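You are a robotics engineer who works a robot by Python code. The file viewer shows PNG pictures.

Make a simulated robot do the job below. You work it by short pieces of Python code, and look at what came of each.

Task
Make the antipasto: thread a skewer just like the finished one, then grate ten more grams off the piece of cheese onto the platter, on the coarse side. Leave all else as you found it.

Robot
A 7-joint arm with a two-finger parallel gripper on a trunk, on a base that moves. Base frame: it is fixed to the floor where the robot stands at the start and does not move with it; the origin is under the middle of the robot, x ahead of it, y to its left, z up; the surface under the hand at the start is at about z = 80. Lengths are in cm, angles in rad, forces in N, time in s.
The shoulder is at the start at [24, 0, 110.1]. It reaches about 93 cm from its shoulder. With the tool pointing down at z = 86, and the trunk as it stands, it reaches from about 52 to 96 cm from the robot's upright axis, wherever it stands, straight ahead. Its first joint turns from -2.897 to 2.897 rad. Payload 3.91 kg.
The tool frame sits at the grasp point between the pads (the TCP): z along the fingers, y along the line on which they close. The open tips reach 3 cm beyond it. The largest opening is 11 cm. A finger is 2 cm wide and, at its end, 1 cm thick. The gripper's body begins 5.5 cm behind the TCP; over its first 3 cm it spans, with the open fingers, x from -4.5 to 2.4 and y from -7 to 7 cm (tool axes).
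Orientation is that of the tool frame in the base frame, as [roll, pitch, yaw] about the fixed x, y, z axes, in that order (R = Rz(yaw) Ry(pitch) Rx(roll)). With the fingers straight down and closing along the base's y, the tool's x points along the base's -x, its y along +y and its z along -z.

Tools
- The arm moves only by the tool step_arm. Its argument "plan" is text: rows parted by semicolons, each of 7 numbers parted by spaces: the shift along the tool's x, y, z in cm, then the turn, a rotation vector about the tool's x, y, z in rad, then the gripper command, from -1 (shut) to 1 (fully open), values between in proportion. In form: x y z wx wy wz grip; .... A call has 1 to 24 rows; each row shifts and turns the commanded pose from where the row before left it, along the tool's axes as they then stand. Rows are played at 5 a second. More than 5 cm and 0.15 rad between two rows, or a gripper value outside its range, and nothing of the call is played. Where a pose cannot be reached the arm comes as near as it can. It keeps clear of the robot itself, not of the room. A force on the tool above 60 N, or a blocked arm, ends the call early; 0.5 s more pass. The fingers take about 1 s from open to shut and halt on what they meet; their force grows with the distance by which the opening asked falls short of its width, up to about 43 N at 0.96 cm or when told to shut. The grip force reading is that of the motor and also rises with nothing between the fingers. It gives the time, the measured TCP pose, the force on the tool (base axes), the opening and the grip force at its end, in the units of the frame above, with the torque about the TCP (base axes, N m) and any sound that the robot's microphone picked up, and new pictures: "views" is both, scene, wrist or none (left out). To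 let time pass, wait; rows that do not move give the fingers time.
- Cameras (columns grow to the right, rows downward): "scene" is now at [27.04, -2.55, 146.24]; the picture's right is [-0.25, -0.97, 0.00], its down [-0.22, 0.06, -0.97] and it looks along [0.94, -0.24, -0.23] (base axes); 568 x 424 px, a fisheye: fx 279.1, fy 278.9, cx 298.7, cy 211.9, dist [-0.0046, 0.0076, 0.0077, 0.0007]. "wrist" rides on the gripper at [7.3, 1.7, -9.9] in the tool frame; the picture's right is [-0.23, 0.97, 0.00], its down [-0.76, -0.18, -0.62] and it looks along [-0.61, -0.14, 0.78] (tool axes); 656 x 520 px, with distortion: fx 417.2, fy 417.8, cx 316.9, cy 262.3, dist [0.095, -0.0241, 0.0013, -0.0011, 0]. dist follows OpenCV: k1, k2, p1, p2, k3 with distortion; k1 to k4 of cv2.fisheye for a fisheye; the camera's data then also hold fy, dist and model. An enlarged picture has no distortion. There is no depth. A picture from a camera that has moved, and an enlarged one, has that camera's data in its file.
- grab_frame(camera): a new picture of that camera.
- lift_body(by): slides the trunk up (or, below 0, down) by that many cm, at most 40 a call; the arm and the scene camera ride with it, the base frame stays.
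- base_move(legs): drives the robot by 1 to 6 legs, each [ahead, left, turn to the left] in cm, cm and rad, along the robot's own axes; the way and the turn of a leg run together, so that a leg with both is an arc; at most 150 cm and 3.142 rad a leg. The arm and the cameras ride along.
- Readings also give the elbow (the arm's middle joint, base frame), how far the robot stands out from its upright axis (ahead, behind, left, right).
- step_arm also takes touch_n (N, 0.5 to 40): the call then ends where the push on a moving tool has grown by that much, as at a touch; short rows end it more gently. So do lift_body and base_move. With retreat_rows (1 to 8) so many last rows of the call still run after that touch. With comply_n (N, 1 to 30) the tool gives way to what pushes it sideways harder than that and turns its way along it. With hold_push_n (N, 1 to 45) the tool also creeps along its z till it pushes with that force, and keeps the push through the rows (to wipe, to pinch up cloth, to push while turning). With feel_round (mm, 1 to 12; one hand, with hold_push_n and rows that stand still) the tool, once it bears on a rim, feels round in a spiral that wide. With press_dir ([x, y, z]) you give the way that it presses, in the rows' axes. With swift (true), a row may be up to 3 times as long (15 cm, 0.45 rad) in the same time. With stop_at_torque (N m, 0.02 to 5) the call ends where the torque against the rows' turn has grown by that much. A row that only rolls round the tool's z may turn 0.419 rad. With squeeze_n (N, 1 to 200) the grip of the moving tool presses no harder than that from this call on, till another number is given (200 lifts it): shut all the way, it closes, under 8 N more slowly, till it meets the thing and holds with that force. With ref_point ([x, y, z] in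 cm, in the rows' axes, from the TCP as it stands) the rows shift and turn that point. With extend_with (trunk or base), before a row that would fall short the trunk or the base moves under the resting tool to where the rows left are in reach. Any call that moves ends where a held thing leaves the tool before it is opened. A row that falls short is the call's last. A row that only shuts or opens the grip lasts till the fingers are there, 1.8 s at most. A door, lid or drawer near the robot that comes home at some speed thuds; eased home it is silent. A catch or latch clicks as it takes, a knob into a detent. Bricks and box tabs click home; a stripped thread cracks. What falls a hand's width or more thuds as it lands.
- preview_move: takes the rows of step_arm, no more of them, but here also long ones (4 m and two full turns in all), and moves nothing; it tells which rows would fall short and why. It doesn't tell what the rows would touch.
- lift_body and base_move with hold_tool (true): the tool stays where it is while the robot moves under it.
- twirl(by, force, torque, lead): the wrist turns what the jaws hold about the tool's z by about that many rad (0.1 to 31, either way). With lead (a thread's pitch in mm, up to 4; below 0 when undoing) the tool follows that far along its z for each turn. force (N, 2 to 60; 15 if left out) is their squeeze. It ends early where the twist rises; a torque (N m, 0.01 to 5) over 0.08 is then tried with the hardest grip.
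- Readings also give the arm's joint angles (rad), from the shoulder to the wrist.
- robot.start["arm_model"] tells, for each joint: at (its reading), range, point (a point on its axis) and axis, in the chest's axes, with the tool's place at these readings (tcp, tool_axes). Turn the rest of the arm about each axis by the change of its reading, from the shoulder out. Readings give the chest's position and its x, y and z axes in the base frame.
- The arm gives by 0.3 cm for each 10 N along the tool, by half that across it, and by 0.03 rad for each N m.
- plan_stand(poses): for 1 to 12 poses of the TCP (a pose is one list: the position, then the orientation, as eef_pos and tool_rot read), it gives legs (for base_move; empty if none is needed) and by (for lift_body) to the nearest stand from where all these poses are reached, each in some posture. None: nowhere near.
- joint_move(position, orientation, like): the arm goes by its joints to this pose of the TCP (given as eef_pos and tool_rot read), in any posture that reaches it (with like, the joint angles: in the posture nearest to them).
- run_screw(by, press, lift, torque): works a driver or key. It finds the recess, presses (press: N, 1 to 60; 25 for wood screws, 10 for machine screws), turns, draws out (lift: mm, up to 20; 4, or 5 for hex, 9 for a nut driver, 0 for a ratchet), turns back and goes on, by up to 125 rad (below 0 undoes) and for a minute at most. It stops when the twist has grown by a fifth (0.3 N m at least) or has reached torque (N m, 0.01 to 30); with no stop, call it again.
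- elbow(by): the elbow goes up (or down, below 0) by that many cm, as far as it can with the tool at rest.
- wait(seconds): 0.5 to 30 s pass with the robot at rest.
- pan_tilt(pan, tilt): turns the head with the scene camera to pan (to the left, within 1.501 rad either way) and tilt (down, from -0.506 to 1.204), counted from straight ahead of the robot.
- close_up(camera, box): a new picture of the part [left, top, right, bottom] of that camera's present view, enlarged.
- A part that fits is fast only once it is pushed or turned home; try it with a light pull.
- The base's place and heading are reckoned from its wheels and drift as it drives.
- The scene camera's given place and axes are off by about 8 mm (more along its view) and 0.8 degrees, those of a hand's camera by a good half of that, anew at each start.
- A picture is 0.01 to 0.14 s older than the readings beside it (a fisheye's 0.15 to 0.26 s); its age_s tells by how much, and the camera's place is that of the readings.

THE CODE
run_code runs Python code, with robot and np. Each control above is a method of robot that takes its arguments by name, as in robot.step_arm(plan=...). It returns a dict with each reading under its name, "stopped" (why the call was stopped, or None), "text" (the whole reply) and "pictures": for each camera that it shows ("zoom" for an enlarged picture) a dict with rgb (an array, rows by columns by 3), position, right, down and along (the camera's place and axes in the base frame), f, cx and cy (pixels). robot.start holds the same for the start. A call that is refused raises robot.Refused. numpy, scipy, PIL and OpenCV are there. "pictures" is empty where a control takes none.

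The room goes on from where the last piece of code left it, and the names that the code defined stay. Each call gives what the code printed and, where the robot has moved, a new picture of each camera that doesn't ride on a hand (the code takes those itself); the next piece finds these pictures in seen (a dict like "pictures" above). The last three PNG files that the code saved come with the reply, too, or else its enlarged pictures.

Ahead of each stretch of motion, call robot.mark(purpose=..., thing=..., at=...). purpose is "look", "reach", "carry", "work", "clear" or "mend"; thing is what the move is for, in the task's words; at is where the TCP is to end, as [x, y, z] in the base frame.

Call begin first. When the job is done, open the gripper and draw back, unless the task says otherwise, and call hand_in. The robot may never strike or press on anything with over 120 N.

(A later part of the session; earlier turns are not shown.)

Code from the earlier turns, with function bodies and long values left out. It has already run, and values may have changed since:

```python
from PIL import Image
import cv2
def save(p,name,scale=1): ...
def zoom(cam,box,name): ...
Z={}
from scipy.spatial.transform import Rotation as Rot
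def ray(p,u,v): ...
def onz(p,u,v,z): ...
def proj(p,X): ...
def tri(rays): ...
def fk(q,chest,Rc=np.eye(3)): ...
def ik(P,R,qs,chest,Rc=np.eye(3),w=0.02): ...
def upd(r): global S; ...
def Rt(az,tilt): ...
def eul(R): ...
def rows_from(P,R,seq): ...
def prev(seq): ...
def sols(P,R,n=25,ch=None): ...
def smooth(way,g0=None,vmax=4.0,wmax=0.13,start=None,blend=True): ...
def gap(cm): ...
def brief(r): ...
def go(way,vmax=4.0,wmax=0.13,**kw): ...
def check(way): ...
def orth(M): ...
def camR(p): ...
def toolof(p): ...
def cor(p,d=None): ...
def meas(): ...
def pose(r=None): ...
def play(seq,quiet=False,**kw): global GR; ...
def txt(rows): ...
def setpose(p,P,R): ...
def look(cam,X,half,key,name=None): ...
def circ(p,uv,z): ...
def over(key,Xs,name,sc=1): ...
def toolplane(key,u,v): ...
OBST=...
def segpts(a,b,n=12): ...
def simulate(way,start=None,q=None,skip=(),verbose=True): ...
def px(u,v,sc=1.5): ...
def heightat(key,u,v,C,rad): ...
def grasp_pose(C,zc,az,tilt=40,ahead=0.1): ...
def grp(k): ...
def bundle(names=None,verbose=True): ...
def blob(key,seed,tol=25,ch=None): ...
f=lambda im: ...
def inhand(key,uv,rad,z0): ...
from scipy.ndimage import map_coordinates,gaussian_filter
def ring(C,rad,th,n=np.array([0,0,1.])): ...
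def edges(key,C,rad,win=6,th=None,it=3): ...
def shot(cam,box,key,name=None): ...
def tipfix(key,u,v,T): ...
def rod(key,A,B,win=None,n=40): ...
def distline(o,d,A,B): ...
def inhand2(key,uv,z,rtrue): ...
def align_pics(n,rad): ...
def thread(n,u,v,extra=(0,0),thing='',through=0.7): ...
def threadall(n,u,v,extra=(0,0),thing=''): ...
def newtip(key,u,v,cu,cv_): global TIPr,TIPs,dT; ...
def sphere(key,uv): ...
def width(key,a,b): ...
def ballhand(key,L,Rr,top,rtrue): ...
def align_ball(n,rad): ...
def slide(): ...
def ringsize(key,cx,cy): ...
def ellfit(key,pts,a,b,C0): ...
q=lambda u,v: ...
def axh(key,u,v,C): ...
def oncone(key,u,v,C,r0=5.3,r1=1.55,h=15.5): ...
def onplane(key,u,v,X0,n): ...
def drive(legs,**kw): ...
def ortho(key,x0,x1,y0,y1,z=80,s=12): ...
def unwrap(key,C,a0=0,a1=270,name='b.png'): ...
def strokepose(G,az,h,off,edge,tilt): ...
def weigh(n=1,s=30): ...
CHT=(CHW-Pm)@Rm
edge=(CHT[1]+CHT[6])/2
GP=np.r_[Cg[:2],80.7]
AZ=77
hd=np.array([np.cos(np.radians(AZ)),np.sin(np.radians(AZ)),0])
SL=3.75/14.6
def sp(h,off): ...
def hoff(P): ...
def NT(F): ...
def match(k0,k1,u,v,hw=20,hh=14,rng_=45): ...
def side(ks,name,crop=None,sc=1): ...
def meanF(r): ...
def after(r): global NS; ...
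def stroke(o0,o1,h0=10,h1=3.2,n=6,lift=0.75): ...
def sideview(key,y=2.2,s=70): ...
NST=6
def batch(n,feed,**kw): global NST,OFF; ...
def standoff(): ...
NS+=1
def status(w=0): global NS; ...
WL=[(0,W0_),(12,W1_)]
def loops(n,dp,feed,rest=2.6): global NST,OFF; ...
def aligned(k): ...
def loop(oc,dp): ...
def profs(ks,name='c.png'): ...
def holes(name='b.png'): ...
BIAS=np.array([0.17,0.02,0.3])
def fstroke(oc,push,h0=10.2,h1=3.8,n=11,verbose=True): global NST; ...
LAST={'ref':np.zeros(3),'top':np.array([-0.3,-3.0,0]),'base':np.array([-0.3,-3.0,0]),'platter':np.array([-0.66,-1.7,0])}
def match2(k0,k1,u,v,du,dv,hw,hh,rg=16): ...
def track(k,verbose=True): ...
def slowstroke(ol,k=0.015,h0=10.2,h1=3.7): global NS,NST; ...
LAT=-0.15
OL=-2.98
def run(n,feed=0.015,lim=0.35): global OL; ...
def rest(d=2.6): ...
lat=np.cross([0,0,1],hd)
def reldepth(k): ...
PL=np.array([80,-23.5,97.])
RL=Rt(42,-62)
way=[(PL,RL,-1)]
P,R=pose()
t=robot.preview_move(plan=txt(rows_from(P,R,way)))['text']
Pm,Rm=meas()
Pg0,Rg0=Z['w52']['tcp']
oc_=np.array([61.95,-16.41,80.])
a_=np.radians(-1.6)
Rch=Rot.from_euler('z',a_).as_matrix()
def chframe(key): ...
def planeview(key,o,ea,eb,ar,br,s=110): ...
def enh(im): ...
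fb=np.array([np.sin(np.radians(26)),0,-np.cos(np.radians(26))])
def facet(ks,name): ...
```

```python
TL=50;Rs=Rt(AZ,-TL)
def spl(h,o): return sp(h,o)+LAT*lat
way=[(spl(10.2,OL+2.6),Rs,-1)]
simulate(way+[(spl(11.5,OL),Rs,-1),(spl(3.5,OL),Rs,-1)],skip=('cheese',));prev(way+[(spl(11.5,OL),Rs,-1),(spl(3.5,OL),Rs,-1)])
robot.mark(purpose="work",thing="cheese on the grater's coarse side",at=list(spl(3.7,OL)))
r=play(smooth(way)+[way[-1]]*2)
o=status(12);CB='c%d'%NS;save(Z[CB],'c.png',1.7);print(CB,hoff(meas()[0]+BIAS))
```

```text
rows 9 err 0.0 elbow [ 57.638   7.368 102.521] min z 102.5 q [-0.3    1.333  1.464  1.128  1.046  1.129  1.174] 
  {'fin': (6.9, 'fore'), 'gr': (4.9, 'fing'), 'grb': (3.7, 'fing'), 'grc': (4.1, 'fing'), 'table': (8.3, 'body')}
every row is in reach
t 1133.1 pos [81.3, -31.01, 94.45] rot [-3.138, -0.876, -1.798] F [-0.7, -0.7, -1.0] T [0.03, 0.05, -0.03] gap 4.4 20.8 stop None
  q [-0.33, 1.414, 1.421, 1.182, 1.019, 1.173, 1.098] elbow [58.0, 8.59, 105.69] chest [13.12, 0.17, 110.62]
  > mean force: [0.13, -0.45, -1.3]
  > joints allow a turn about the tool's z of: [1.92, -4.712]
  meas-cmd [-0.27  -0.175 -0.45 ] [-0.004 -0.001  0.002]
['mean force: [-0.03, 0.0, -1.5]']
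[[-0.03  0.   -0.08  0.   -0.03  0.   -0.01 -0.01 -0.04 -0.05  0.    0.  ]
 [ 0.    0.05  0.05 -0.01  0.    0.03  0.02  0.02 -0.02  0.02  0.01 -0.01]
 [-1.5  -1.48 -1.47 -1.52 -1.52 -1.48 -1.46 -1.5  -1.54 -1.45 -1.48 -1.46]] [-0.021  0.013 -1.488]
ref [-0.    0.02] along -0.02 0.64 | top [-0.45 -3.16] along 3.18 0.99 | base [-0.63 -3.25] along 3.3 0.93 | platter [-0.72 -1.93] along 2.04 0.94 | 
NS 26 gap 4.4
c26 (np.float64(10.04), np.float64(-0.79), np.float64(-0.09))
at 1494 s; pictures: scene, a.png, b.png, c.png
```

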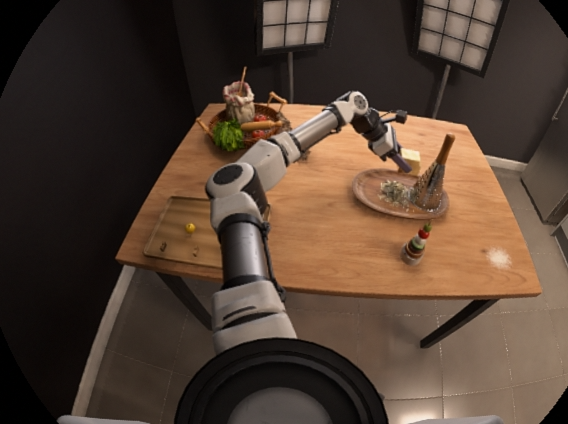

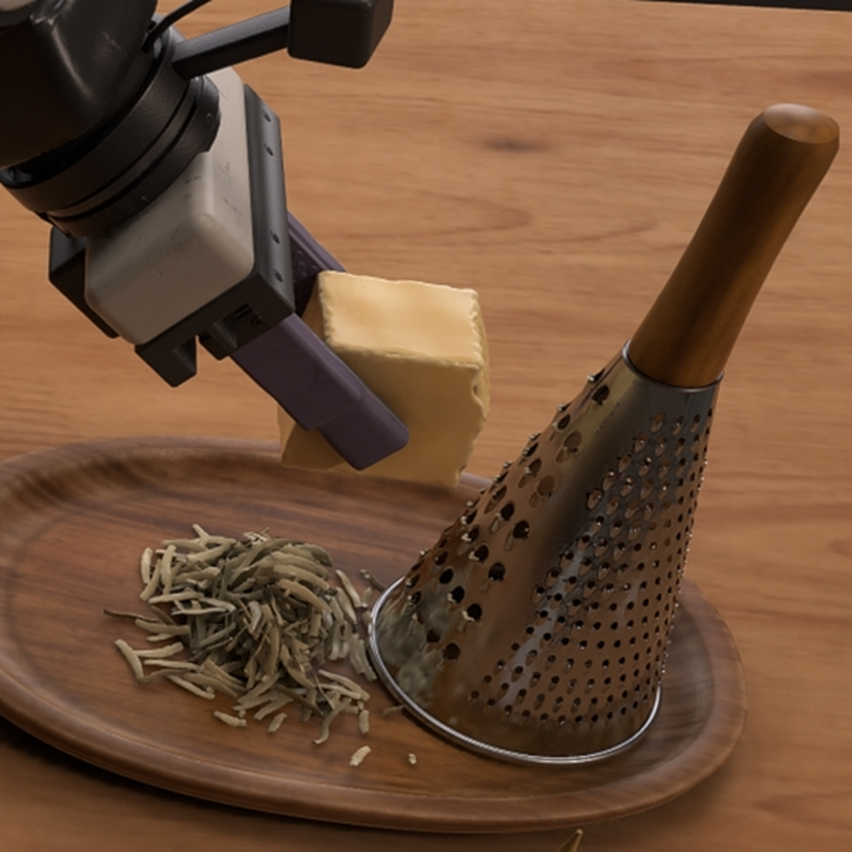

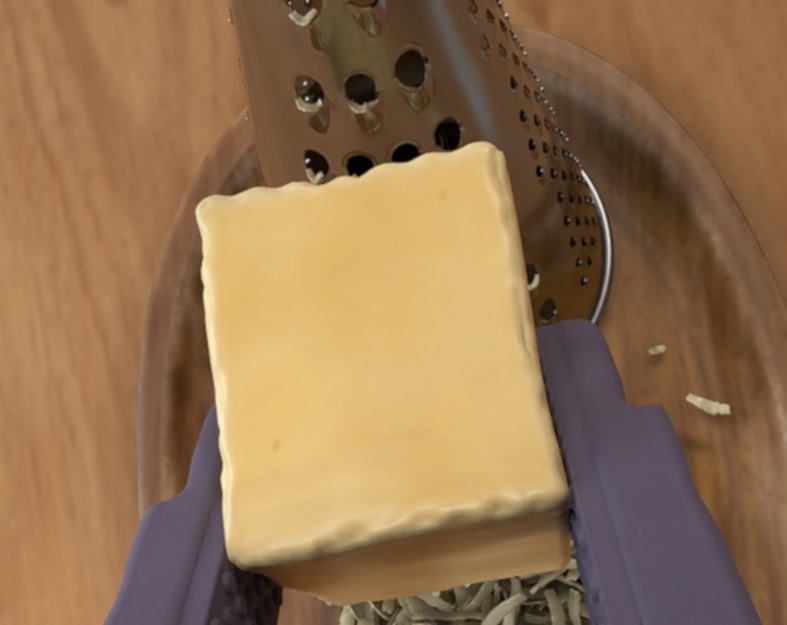

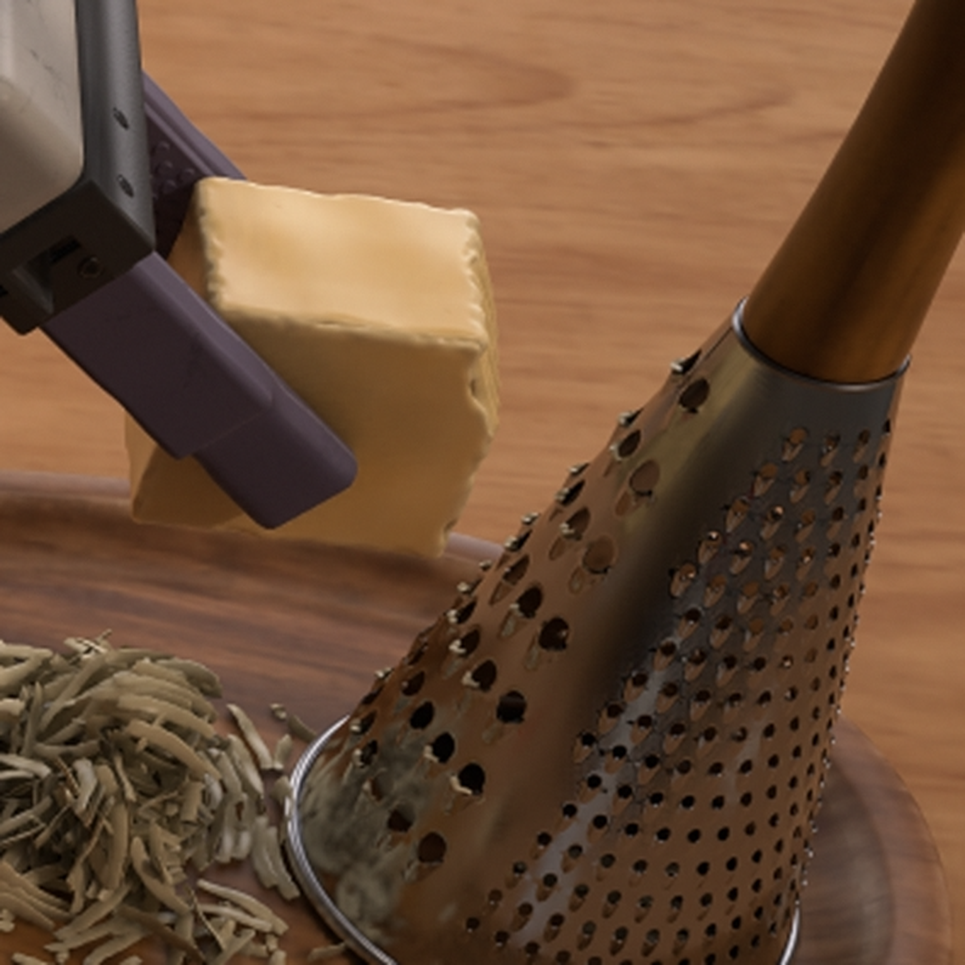

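```python
HIST=[]
def run(n,feed=0.02,lim=0.35,fast=0.06,h0=11.2,h1=3.9,k=0.02):
    global OL
    p0=-LAST['platter']@hd;pp=p0
    for i in range(n):
        r,t=slowstroke(OL,k=k,h0=h0,h1=h1);p=-t['platter']@hd;N=NT(r['contact_force'])[0];HIST.append((NST,OL,N,p,-t['top']@hd))
        if p-pp<0.05: OL-=fast if N<1.0 else feed
        pp=p
        if p>p0+lim or r['stopped'] or np.linalg.norm(t['top']-t['base'])>1.0:break
print(OL);OL+=0.25
run(10)
rest();o=status();profs([CB,'c%d'%NS]);holes()
```

```text
-3.175000000000001
39 ol -2.93 meas [ 3.73 -3.    0.01] NT [0.76 0.42] {'ref': -0.02, 'top': 3.17, 'base': 3.29, 'platter': 2.04} chest [13.12, 0.17, 110.62] None []
40 ol -2.99 meas [ 3.65 -3.14 -0.08] NT [-0.34  0.29] {'ref': -0.01, 'top': 3.17, 'base': 3.22, 'platter': 2.0} chest [13.1, 0.21, 110.7] None []
41 ol -3.05 meas [ 3.69 -3.11 -0.11] NT [-0.77  0.71] {'ref': 0.34, 'top': 3.17, 'base': 3.21, 'platter': 2.0} chest [13.1, 0.21, 110.7] None []
42 ol -3.11 meas [ 3.68 -3.13 -0.01] NT [-0.17  0.25] {'ref': -0.02, 'top': 3.16, 'base': 3.3, 'platter': 2.01} chest [13.1, 0.21, 110.72] None []
43 ol -3.17 meas [ 3.71 -3.22 -0.18] NT [-0.17  0.04] {'ref': -0.02, 'top': 3.16, 'base': 3.3, 'platter': 2.01} chest [13.1, 0.21, 110.72] None []
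44 ol -3.23 meas [ 3.74 -3.22 -0.18] NT [0.07 0.5 ] {'ref': -0.01, 'top': 3.17, 'base': 3.19, 'platter': 2.01} chest [13.1, 0.21, 110.71] None []
45 ol -3.29 meas [ 3.74 -3.37 -0.03] NT [ 0.97 -0.25] {'ref': 0.45, 'top': 3.22, 'base': 3.34, 'platter': 1.98} chest [13.1, 0.21, 110.66] None []
46 ol -3.35 meas [ 3.73 -3.34  0.03] NT [2.12 0.49] {'ref': 0.45, 'top': 3.2, 'base': 3.27, 'platter': 2.01} chest [13.1, 0.22, 110.66] None []
47 ol -3.37 meas [ 3.74 -3.4  -0.05] NT [0.96 0.89] {'ref': -0.01, 'top': 3.2, 'base': 3.26, 'platter': 2.02} chest [13.09, 0.22, 110.66] None []
48 ol -3.43 meas [ 3.78 -3.43 -0.09] NT [ 1.07 -0.07] {'ref': -0.02, 'top': 3.27, 'base': 3.34, 'platter': 2.02} chest [13.09, 0.22, 110.66] None []
ref [-0.75 -0.29] along 0.45 0.6 | top [-0.45 -3.19] along 3.21 0.99 | base [-0.64 -3.3 ] along 3.36 0.93 | platter [-0.74 -1.97] along 2.08 0.94 | 
NS 37 gap 4.4
at 1546 s; pictures: scene, a.png, c.png, b.png
```

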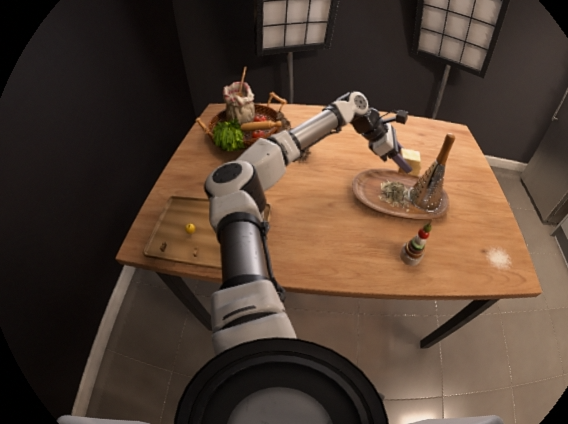

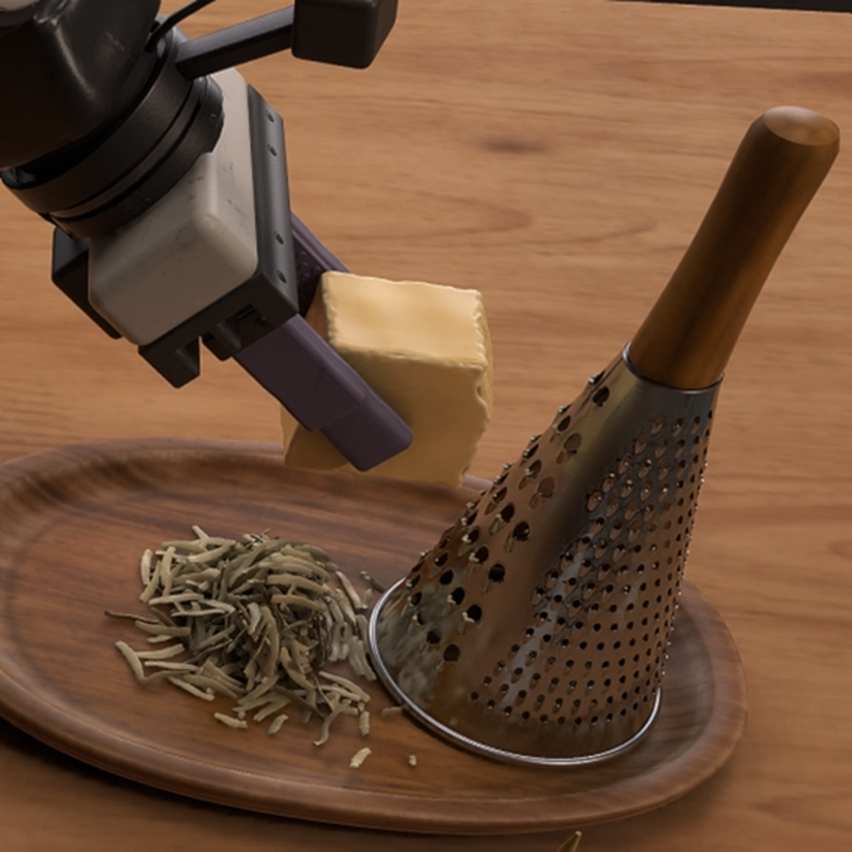

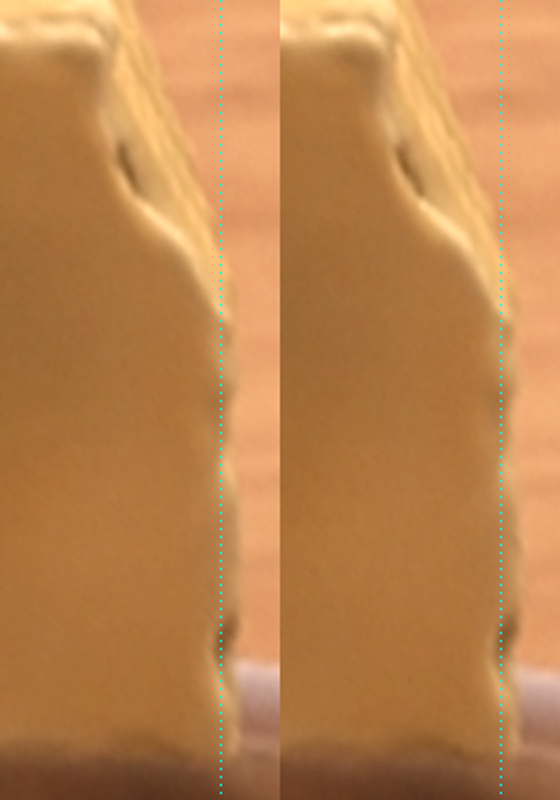

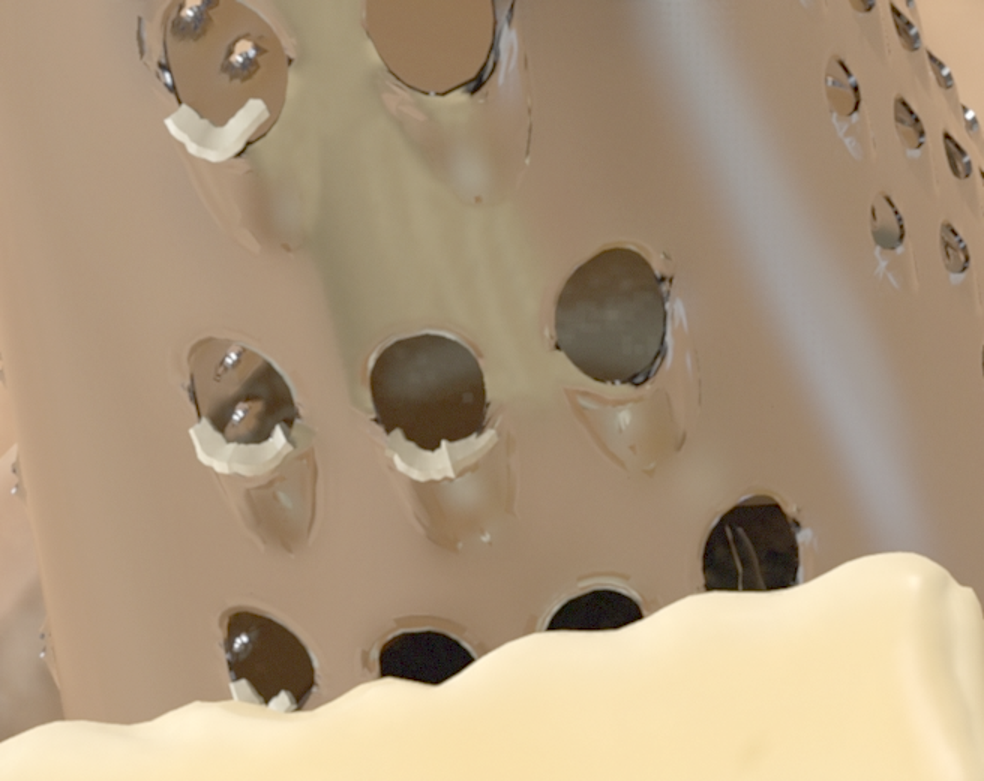

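```python
def outline(k):
    im=Z[k]['rgb'].astype(float);g=gaussian_filter(np.log(im[...,1]+10),0.7);out=[]
    for u0,u1,v0,v1 in ((175,260,135,180),(310,400,105,155)):
        d=np.gradient(g[v0:v1,u0:u1],axis=0);lo=np.median(im[v1-3,u0:u1,1]);ys=[]
        for c_ in range(u1-u0):
            col=im[v0:v1,u0+c_,1];j=len(col)-1
            while j>0 and col[j]>0.72*lo:j-=1
            ys.append(v0+j+(0.72*lo-col[j])/(col[min(j+1,len(col)-1)]-col[j]+1e-6))
        out.append(np.mean(ys))
    for u,v in ((230,371),(368,162)):
        a,b,s=match2('v0',k,u,v,0,0,9,9,8);out+=[a-u,b-v]
    a,b,s=match2('v0',k,330,440,0,0,100,14,8);out+=[a-330,b-440]
    return np.round(out,2)
for k in ['v0','v9','v10','v25','v26','v37']:print(k,outline(k))
run(12,feed=0.025,fast=0.05)
rest();o=status();profs([CB,'c%d'%NS]);print(outline('v%d'%NS))
```

```text
v0 [156.33 127.85   0.     0.     0.     0.01   0.     0.  ]
v9 [156.04 128.07   0.03  -0.25   0.66  -0.27  -0.43  -0.16]
v10 [155.49 128.1    0.2   -0.52   0.62  -0.29  -0.82  -0.07]
v25 [156.07 128.23   0.13  -0.83   0.72  -0.08  -1.07  -0.18]
v26 [156.91 129.16   0.63  -1.11   1.18   1.38   0.41  -1.82]
v37 [156.8  129.07   0.6   -1.26   1.17   1.12   0.28  -1.91]
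49 ol -3.45 meas [ 3.8  -3.52 -0.09] NT [1.17 1.04] {'ref': 0.36, 'top': 3.34, 'base': 3.42, 'platter': 2.07} chest [13.19, 0.23, 110.82] None []
50 ol -3.47 meas [ 3.92 -3.42 -0.05] NT [ 0.88 -0.54] {'ref': 0.36, 'top': 3.35, 'base': 3.41, 'platter': 2.08} chest [13.19, 0.24, 110.82] None []
51 ol -3.52 meas [ 3.89 -3.41  0.04] NT [1.4 1.7] {'ref': -0.02, 'top': 3.28, 'base': 3.36, 'platter': 2.09} chest [13.18, 0.24, 110.82] None []
52 ol -3.55 meas [ 3.95 -3.47 -0.09] NT [ 0.44 -0.11] {'ref': -0.02, 'top': 3.31, 'base': 3.47, 'platter': 2.1} chest [13.19, 0.23, 110.83] None []
53 ol -3.6 meas [ 3.94 -3.51 -0.1 ] NT [1.1  0.65] {'ref': -0.01, 'top': 3.33, 'base': 3.43, 'platter': 2.11} chest [13.19, 0.24, 110.83] None []
54 ol -3.62 meas [ 3.96 -3.54 -0.06] NT [2.14 0.59] {'ref': 0.33, 'top': 3.36, 'base': 3.41, 'platter': 2.16} chest [13.18, 0.25, 110.83] None []
55 ol -3.65 meas [ 3.89 -3.48 -0.12] NT [0.36 0.01] {'ref': 0.32, 'top': 3.4, 'base': 3.52, 'platter': 2.11} chest [13.19, 0.24, 110.78] None []
56 ol -3.7 meas [ 3.84 -3.67  0.01] NT [1.   0.05] {'ref': -0.02, 'top': 3.61, 'base': 3.6, 'platter': 2.22} chest [13.19, 0.24, 110.78] None []
57 ol -3.7 meas [ 3.78 -3.6   0.07] NT [1.37 0.37] {'ref': -0.02, 'top': 3.51, 'base': 3.47, 'platter': 2.22} chest [13.18, 0.24, 110.78] None []
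58 ol -3.72 meas [ 3.81 -3.61 -0.03] NT [1.42 0.67] {'ref': -0.02, 'top': 3.58, 'base': 3.52, 'platter': 2.23} chest [13.19, 0.24, 110.79] None []
59 ol -3.75 meas [ 3.86 -3.54  0.02] NT [1.2  0.21] {'ref': -0.02, 'top': 3.55, 'base': 3.47, 'platter': 2.25} chest [13.19, 0.24, 110.79] None []
60 ol -3.77 meas [ 3.83 -3.58  0.02] NT [1.05 0.87] {'ref': -0.01, 'top': 3.52, 'base': 3.6, 'platter': 2.27} chest [13.18, 0.24, 110.79] None []
ref [-0.    0.02] along -0.02 0.6 | top [-0.46 -3.48] along 3.49 0.99 | base [-0.66 -3.43] along 3.49 0.93 | platter [-0.81 -2.13] along 2.26 0.95 | 
NS 50 gap 4.4
[156.75 129.     0.59  -1.17   1.11   1.01   0.13  -1.98]
at 1614 s; pictures: scene, a.png, b.png, c.png
```

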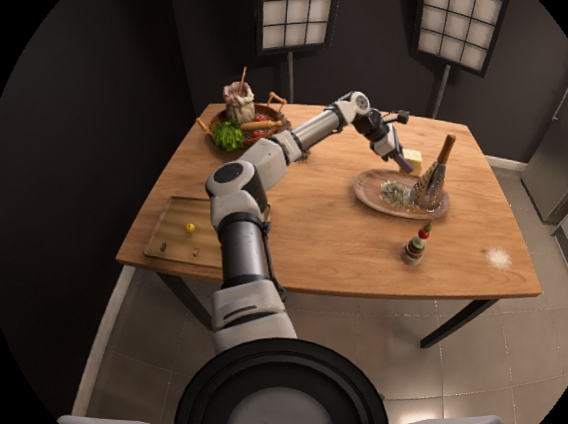

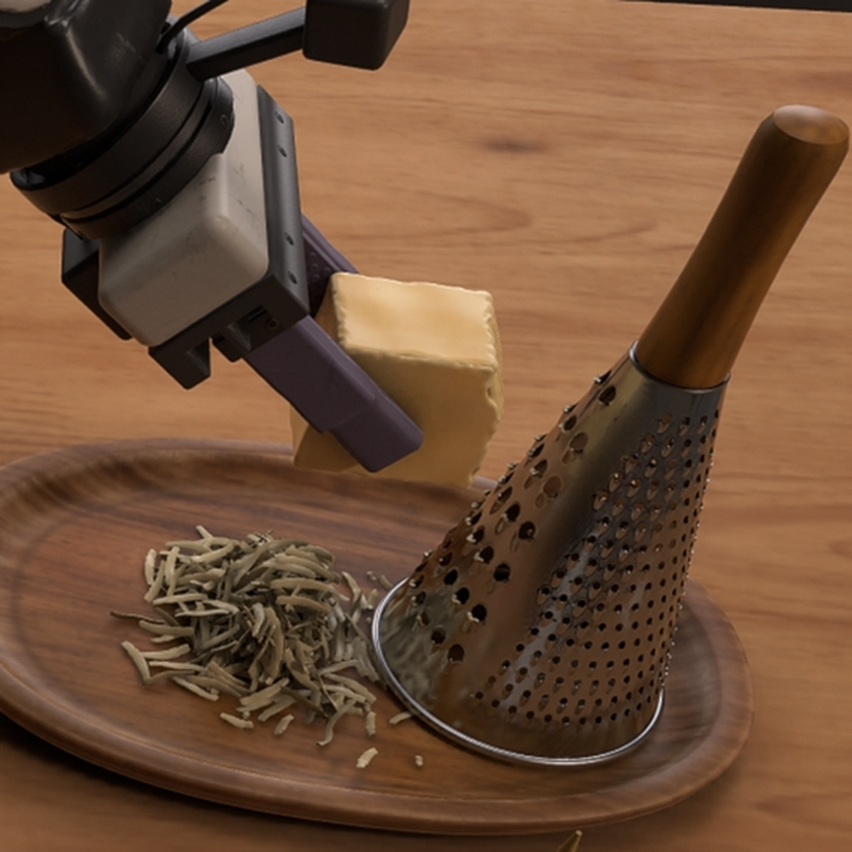

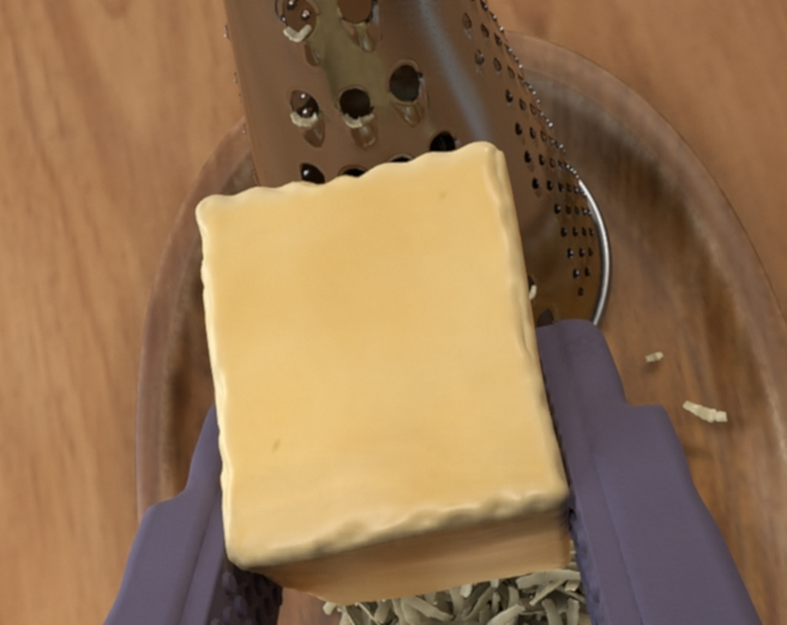

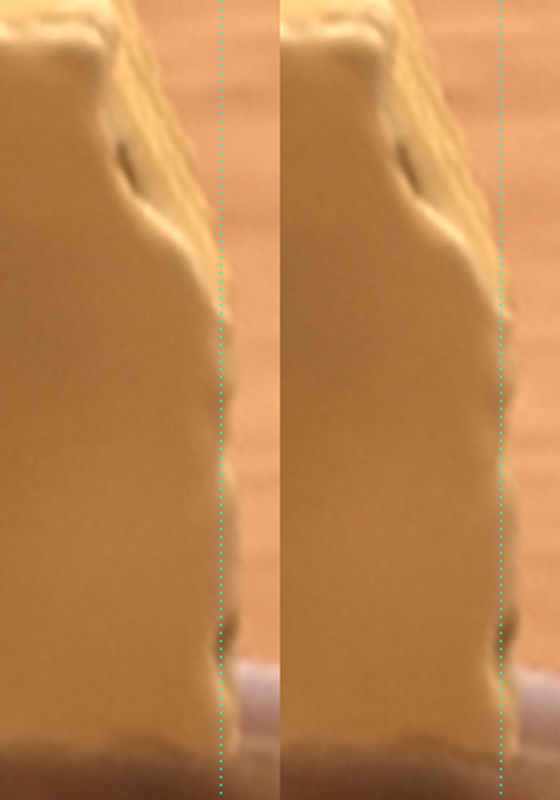

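```python
for k in ['v0','v25','v26','v50']:
    print(k,Z[k]['f'],Z[k]['cx'],Z[k]['cy'],[np.round(np.array(match2('v0',k,u,v,0,0,hw,hh,8))-[u,v,0],2) for u,v,hw,hh in((520,350,14,18),(205,495,20,18),(490,470,14,30))])
a=Z['v25']['rgb'].astype(float);b=Z['v26']['rgb'].astype(float)
def eg(im):
    g=gaussian_filter(np.log(im[...,1]+10),0.8);return np.hypot(*np.gradient(g))
im=np.clip(np.stack([eg(a),eg(b),eg(b)],-1)*2500,0,255).astype(np.uint8)[90:520,130:520]
Image.fromarray(cv2.resize(im,None,fx=2.6,fy=2.6,interpolation=cv2.INTER_CUBIC)).save('a.png')
p=shot('scene',[405,168,453,216],'s50z');Image.fromarray((255*np.clip(p['rgb']/160.,0,1)**0.5).astype(np.uint8)).resize((1100,1100),Image.LANCZOS).save('b.png')
side([CB,'c50'],'c.png',(180,160,380,360),3.8)
```

```text
v0 719.8 339.2 438.8 [array([ 0.01, -0.08,  1.  ]), array([0.  , 0.03, 1.  ]), array([ 0.01, -0.  ,  1.  ])]
v25 719.8 339.2 438.8 [array([ 9.01, -2.12,  0.39]), array([ 0.11, -0.49,  0.98]), array([ 2.83, -1.7 ,  0.78])]
v26 719.8 339.2 438.8 [array([4.76, 1.41, 0.55]), array([-0.28, -0.56,  0.96]), array([-0.22,  1.48,  0.35])]
v50 719.8 339.2 438.8 [array([3.06, 1.86, 0.52]), array([-0.3 , -0.55,  0.97]), array([-3.15,  2.18,  0.56])]
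at 1614 s; pictures: a.png, b.png, c.png
```

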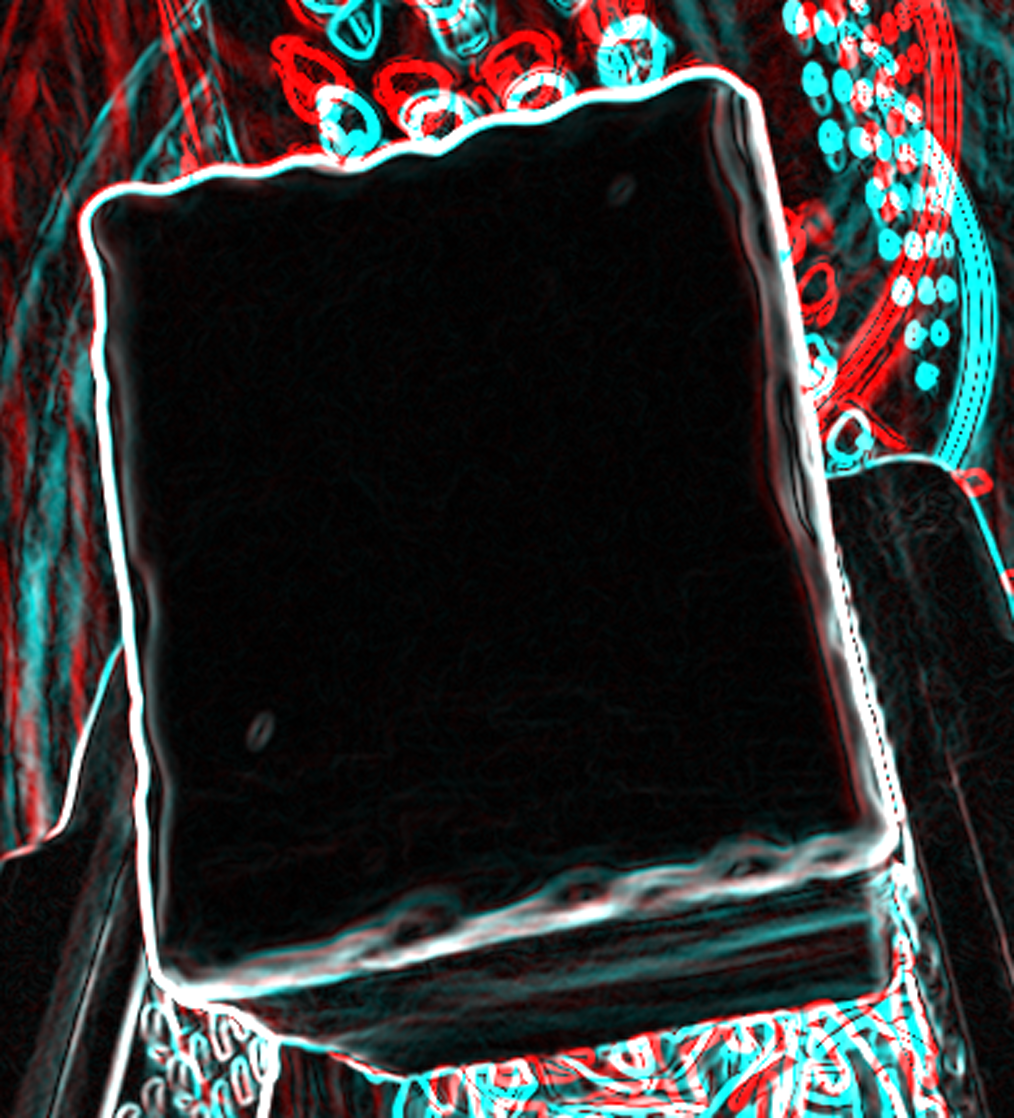

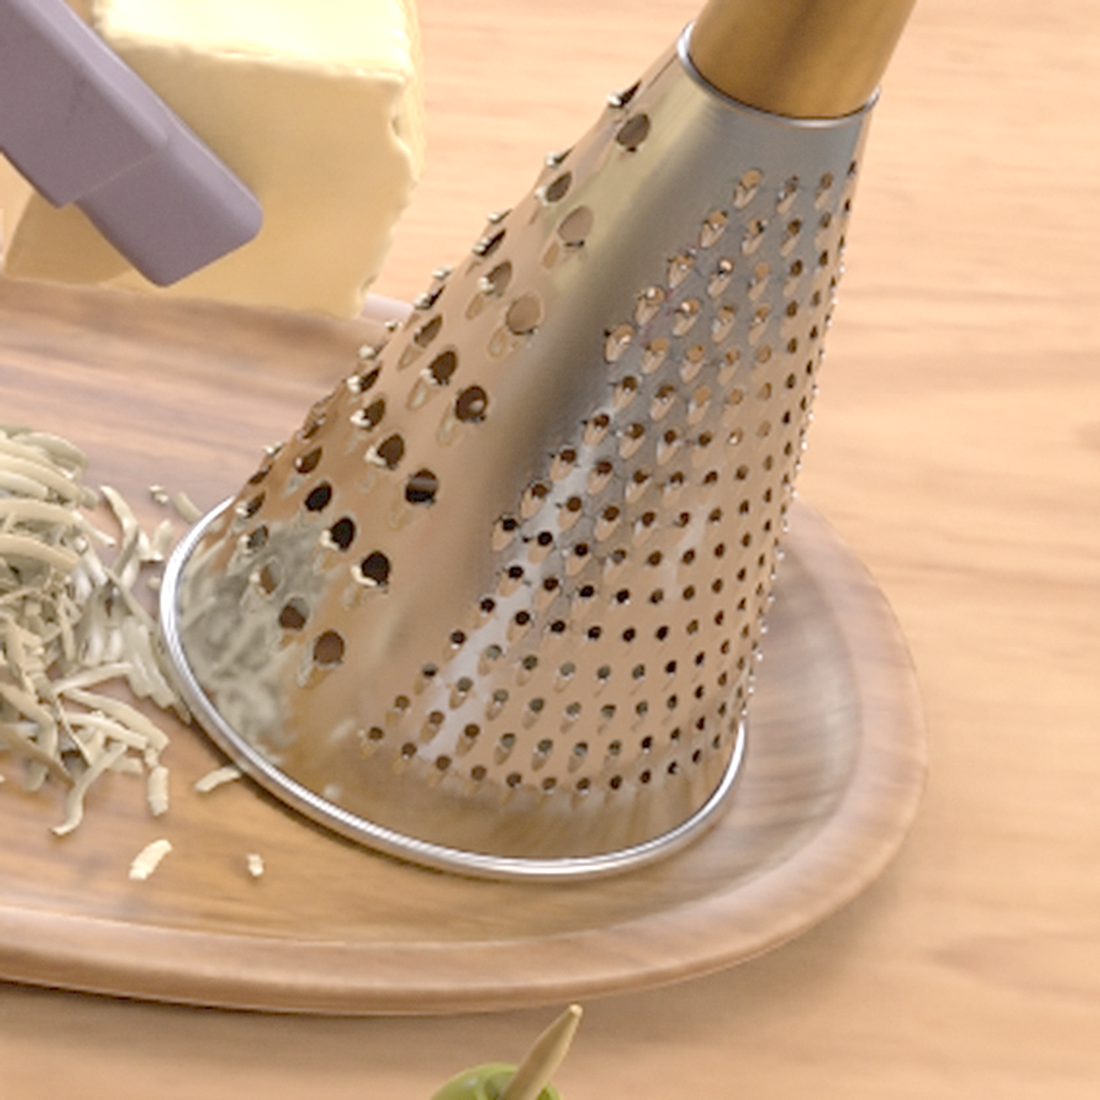

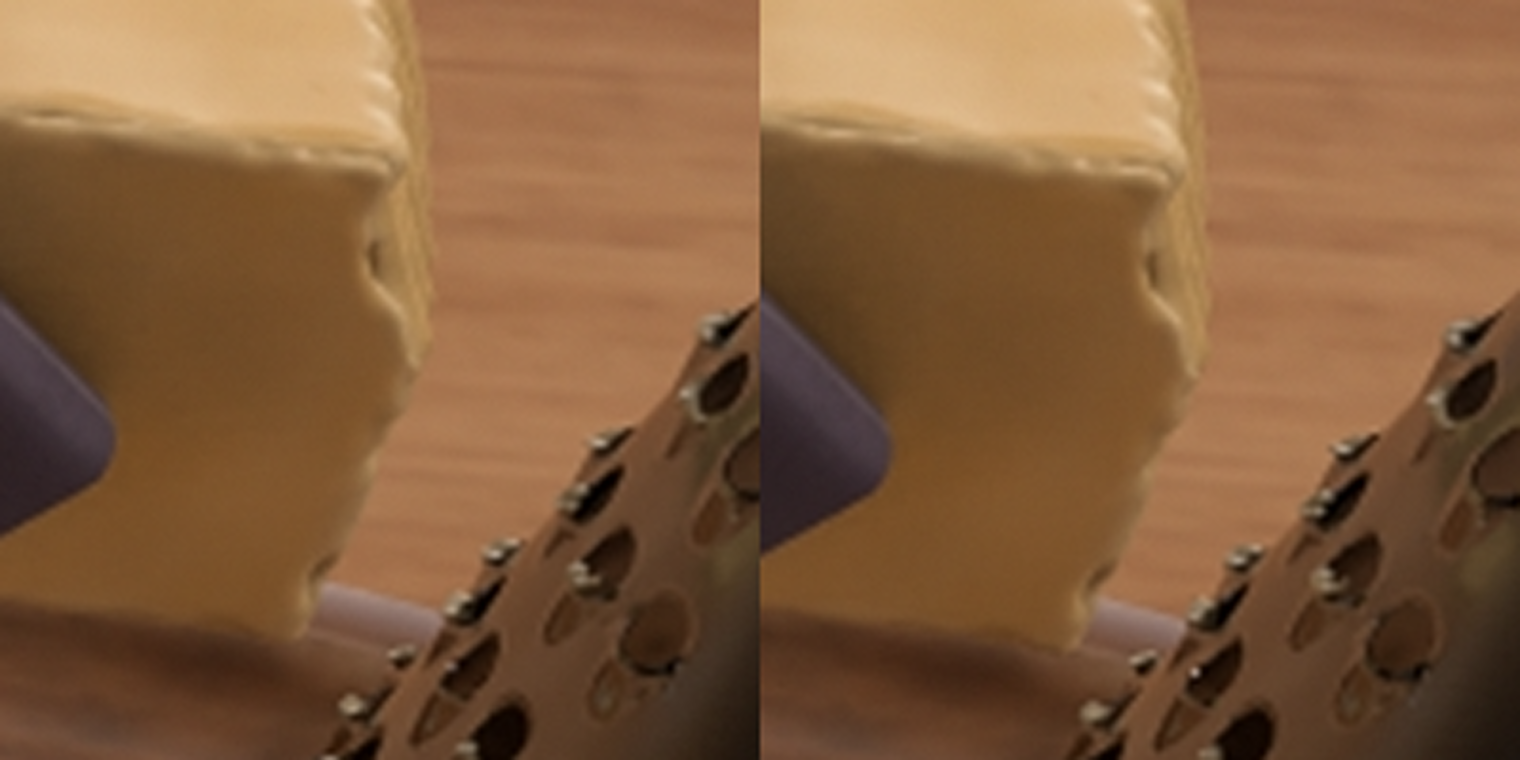

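```python
WL.append((NST,weigh(16,30)))
for n,w in WL:print(n,len(w),round(w[:,2].mean(),4))
allw=np.vstack([w-w.mean(0) for n,w in WL]); print(allw.std(0))
```

```text
['mean force: [-0.03, 0.02, -1.48]']
[[-0.03  0.02 -0.07 -0.05  0.    0.03  0.02  0.    0.05 -0.04 -0.02  0.05  0.03 -0.03  0.    0.08]
 [ 0.02  0.    0.02 -0.06  0.01 -0.01 -0.02  0.01 -0.01 -0.01  0.03  0.05 -0.03 -0.02  0.03 -0.03]
 [-1.48 -1.49 -1.41 -1.44 -1.45 -1.41 -1.45 -1.47 -1.48 -1.5  -1.5  -1.46 -1.45 -1.47 -1.46 -1.42]] [ 0.002 -0.001 -1.459]
0 6 -1.51
12 4 -1.4875
16 6 -1.4967
38 6 -1.47
38 12 -1.4883
60 16 -1.4588
[0.032 0.027 0.029]
at 2094 s; pictures: scene
```

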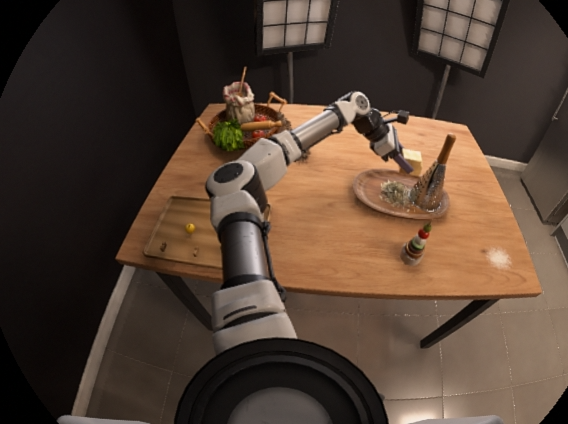

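```python
def run(n,feed=0.006,lim=0.4,fast=0.03,h0=11.2,h1=3.9,k=0.02):
    global OL
    p0=-LAST['platter']@hd;pp=p0;Nf=1.3
    for i in range(n):
        r,t=slowstroke(OL,k=k,h0=h0,h1=h1);p=-t['platter']@hd;N=NT(r['contact_force'])[0];HIST.append((NST,OL,N,p,-t['top']@hd));Nf=0.5*Nf+0.5*N
        if p-pp<0.05: OL-=fast if Nf<0.9 else feed
        pp=p
        if p>p0+lim or r['stopped'] or np.linalg.norm(t['top']-t['base'])>1.0:break
run(24)
rest();o=status();profs([CB,'c50','c%d'%NS]);print(outline('v%d'%NS))
def inside(name='b.png'):
    p=shot('scene',[406,168,454,216],'s%dz'%NS);Image.fromarray((255*np.clip(p['rgb']/160.,0,1)**0.5).astype(np.uint8)).resize((1100,1100),Image.LANCZOS).save(name)
inside()
```

```text
61 ol -3.8 meas [ 3.87 -3.6  -0.13] NT [1.53 0.85] {'ref': -0.02, 'top': 3.52, 'base': 3.64, 'platter': 2.28} chest [13.18, 0.24, 110.79] None []
62 ol -3.8 meas [ 3.95 -3.57 -0.03] NT [ 0.29 -0.07] {'ref': -0.02, 'top': 3.59, 'base': 3.54, 'platter': 2.28} chest [13.19, 0.24, 110.79] None []
63 ol -3.83 meas [ 3.97 -3.69 -0.14] NT [ 1.55 -0.19] {'ref': -0.02, 'top': 3.54, 'base': 3.66, 'platter': 2.3} chest [13.18, 0.24, 110.79] None []
64 ol -3.84 meas [ 3.83 -3.66 -0.07] NT [ 0.42 -0.21] {'ref': 0.37, 'top': 3.56, 'base': 3.64, 'platter': 2.29} chest [13.19, 0.24, 110.85] None []
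65 ol -3.87 meas [ 3.9  -3.73 -0.04] NT [ 1.42 -0.88] {'ref': 0.37, 'top': 3.64, 'base': 3.64, 'platter': 2.32} chest [13.19, 0.24, 110.85] None []
66 ol -3.87 meas [ 4.05 -3.61  0.  ] NT [1.   0.36] {'ref': 0.37, 'top': 3.56, 'base': 3.58, 'platter': 2.32} chest [13.19, 0.24, 110.85] None []
67 ol -3.88 meas [ 4.   -3.63 -0.02] NT [-0.07 -0.5 ] {'ref': -0.02, 'top': 3.57, 'base': 3.5, 'platter': 2.37} chest [13.19, 0.23, 110.76] None []
68 ol -3.91 meas [ 4.01 -3.67 -0.05] NT [1.38 0.47] {'ref': 0.37, 'top': 3.57, 'base': 3.52, 'platter': 2.38} chest [13.18, 0.24, 110.77] None []
69 ol -3.91 meas [ 4.08 -3.6  -0.17] NT [ 1.37 -0.25] {'ref': 0.35, 'top': 3.58, 'base': 3.63, 'platter': 2.39} chest [13.19, 0.24, 110.77] None []
70 ol -3.92 meas [ 4.09 -3.66 -0.16] NT [ 0.59 -0.36] {'ref': 0.38, 'top': 3.64, 'base': 3.6, 'platter': 2.37} chest [13.19, 0.24, 110.83] None []
71 ol -3.95 meas [ 4.05 -3.68 -0.18] NT [ 0.6  -0.15] {'ref': 0.38, 'top': 3.63, 'base': 3.62, 'platter': 2.37} chest [13.19, 0.24, 110.83] None []
72 ol -3.98 meas [ 4.04 -3.72 -0.13] NT [1.02 0.56] {'ref': 0.32, 'top': 3.64, 'base': 3.63, 'platter': 2.37} chest [13.19, 0.24, 110.83] None []
73 ol -4.01 meas [ 4.   -3.76  0.03] NT [ 1.35 -0.04] {'ref': 0.4, 'top': 3.65, 'base': 3.72, 'platter': 2.43} chest [13.17, 0.17, 110.74] None []
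74 ol -4.01 meas [ 4.   -3.66  0.03] NT [ 0.51 -0.65] {'ref': 0.39, 'top': 3.57, 'base': 3.53, 'platter': 2.42} chest [13.17, 0.16, 110.74] None []
75 ol -4.04 meas [ 4.02 -3.64 -0.14] NT [ 0.26 -0.38] {'ref': 0.43, 'top': 3.59, 'base': 3.63, 'platter': 2.44} chest [13.17, 0.16, 110.74] None []
76 ol -4.07 meas [ 4.08 -3.58 -0.01] NT [0.64 0.25] {'ref': -0.02, 'top': 3.55, 'base': 3.59, 'platter': 2.4} chest [13.11, 0.24, 110.68] None []
77 ol -4.1 meas [ 4.16 -3.69 -0.  ] NT [1.1  0.23] {'ref': -0.03, 'top': 3.67, 'base': 3.62, 'platter': 2.43} chest [13.11, 0.25, 110.68] None []
78 ol -4.13 meas [ 4.12 -3.72 -0.02] NT [2.21 1.39] {'ref': -0.02, 'top': 3.73, 'base': 3.65, 'platter': 2.52} chest [13.11, 0.25, 110.68] None []
79 ol -4.13 meas [ 4.04 -3.82 -0.09] NT [1.85 0.87] {'ref': 0.56, 'top': 3.74, 'base': 3.74, 'platter': 2.48} chest [13.16, 0.12, 110.78] None []
80 ol -4.14 meas [ 3.96 -3.65 -0.2 ] NT [-0.74  0.91] {'ref': 0.7, 'top': 3.7, 'base': 3.67, 'platter': 2.47} chest [13.16, 0.11, 110.78] None []
81 ol -4.17 meas [ 4.14 -3.85  0.06] NT [0.76 0.32] {'ref': 0.55, 'top': 3.68, 'base': 3.68, 'platter': 2.5} chest [13.16, 0.12, 110.78] None []
82 ol -4.2 meas [ 4.1  -3.63 -0.04] NT [-0.45 -0.4 ] {'ref': -0.02, 'top': 3.83, 'base': 3.72, 'platter': 2.48} chest [13.11, 0.15, 110.7] None []
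83 ol -4.23 meas [ 4.23 -3.77  0.04] NT [1.1  1.27] {'ref': -0.02, 'top': 3.77, 'base': 3.77, 'platter': 2.51} chest [13.11, 0.15, 110.7] None []
84 ol -4.26 meas [ 4.22 -3.8   0.  ] NT [1.51 0.64] {'ref': 0.53, 'top': 3.8, 'base': 3.8, 'platter': 2.52} chest [13.11, 0.14, 110.7] None []
ref [-0.68 -0.2 ] along 0.35 0.55 | top [-0.63 -3.67] along 3.72 0.95 | base [-0.68 -3.63] along 3.69 0.93 | platter [-0.91 -2.4 ] along 2.54 0.95 | 
NS 75 gap 4.4
[156.74 129.06   0.42  -0.92   1.29   0.97  -0.58  -2.07]
at 2229 s; pictures: scene, a.png, c.png, b.png
```

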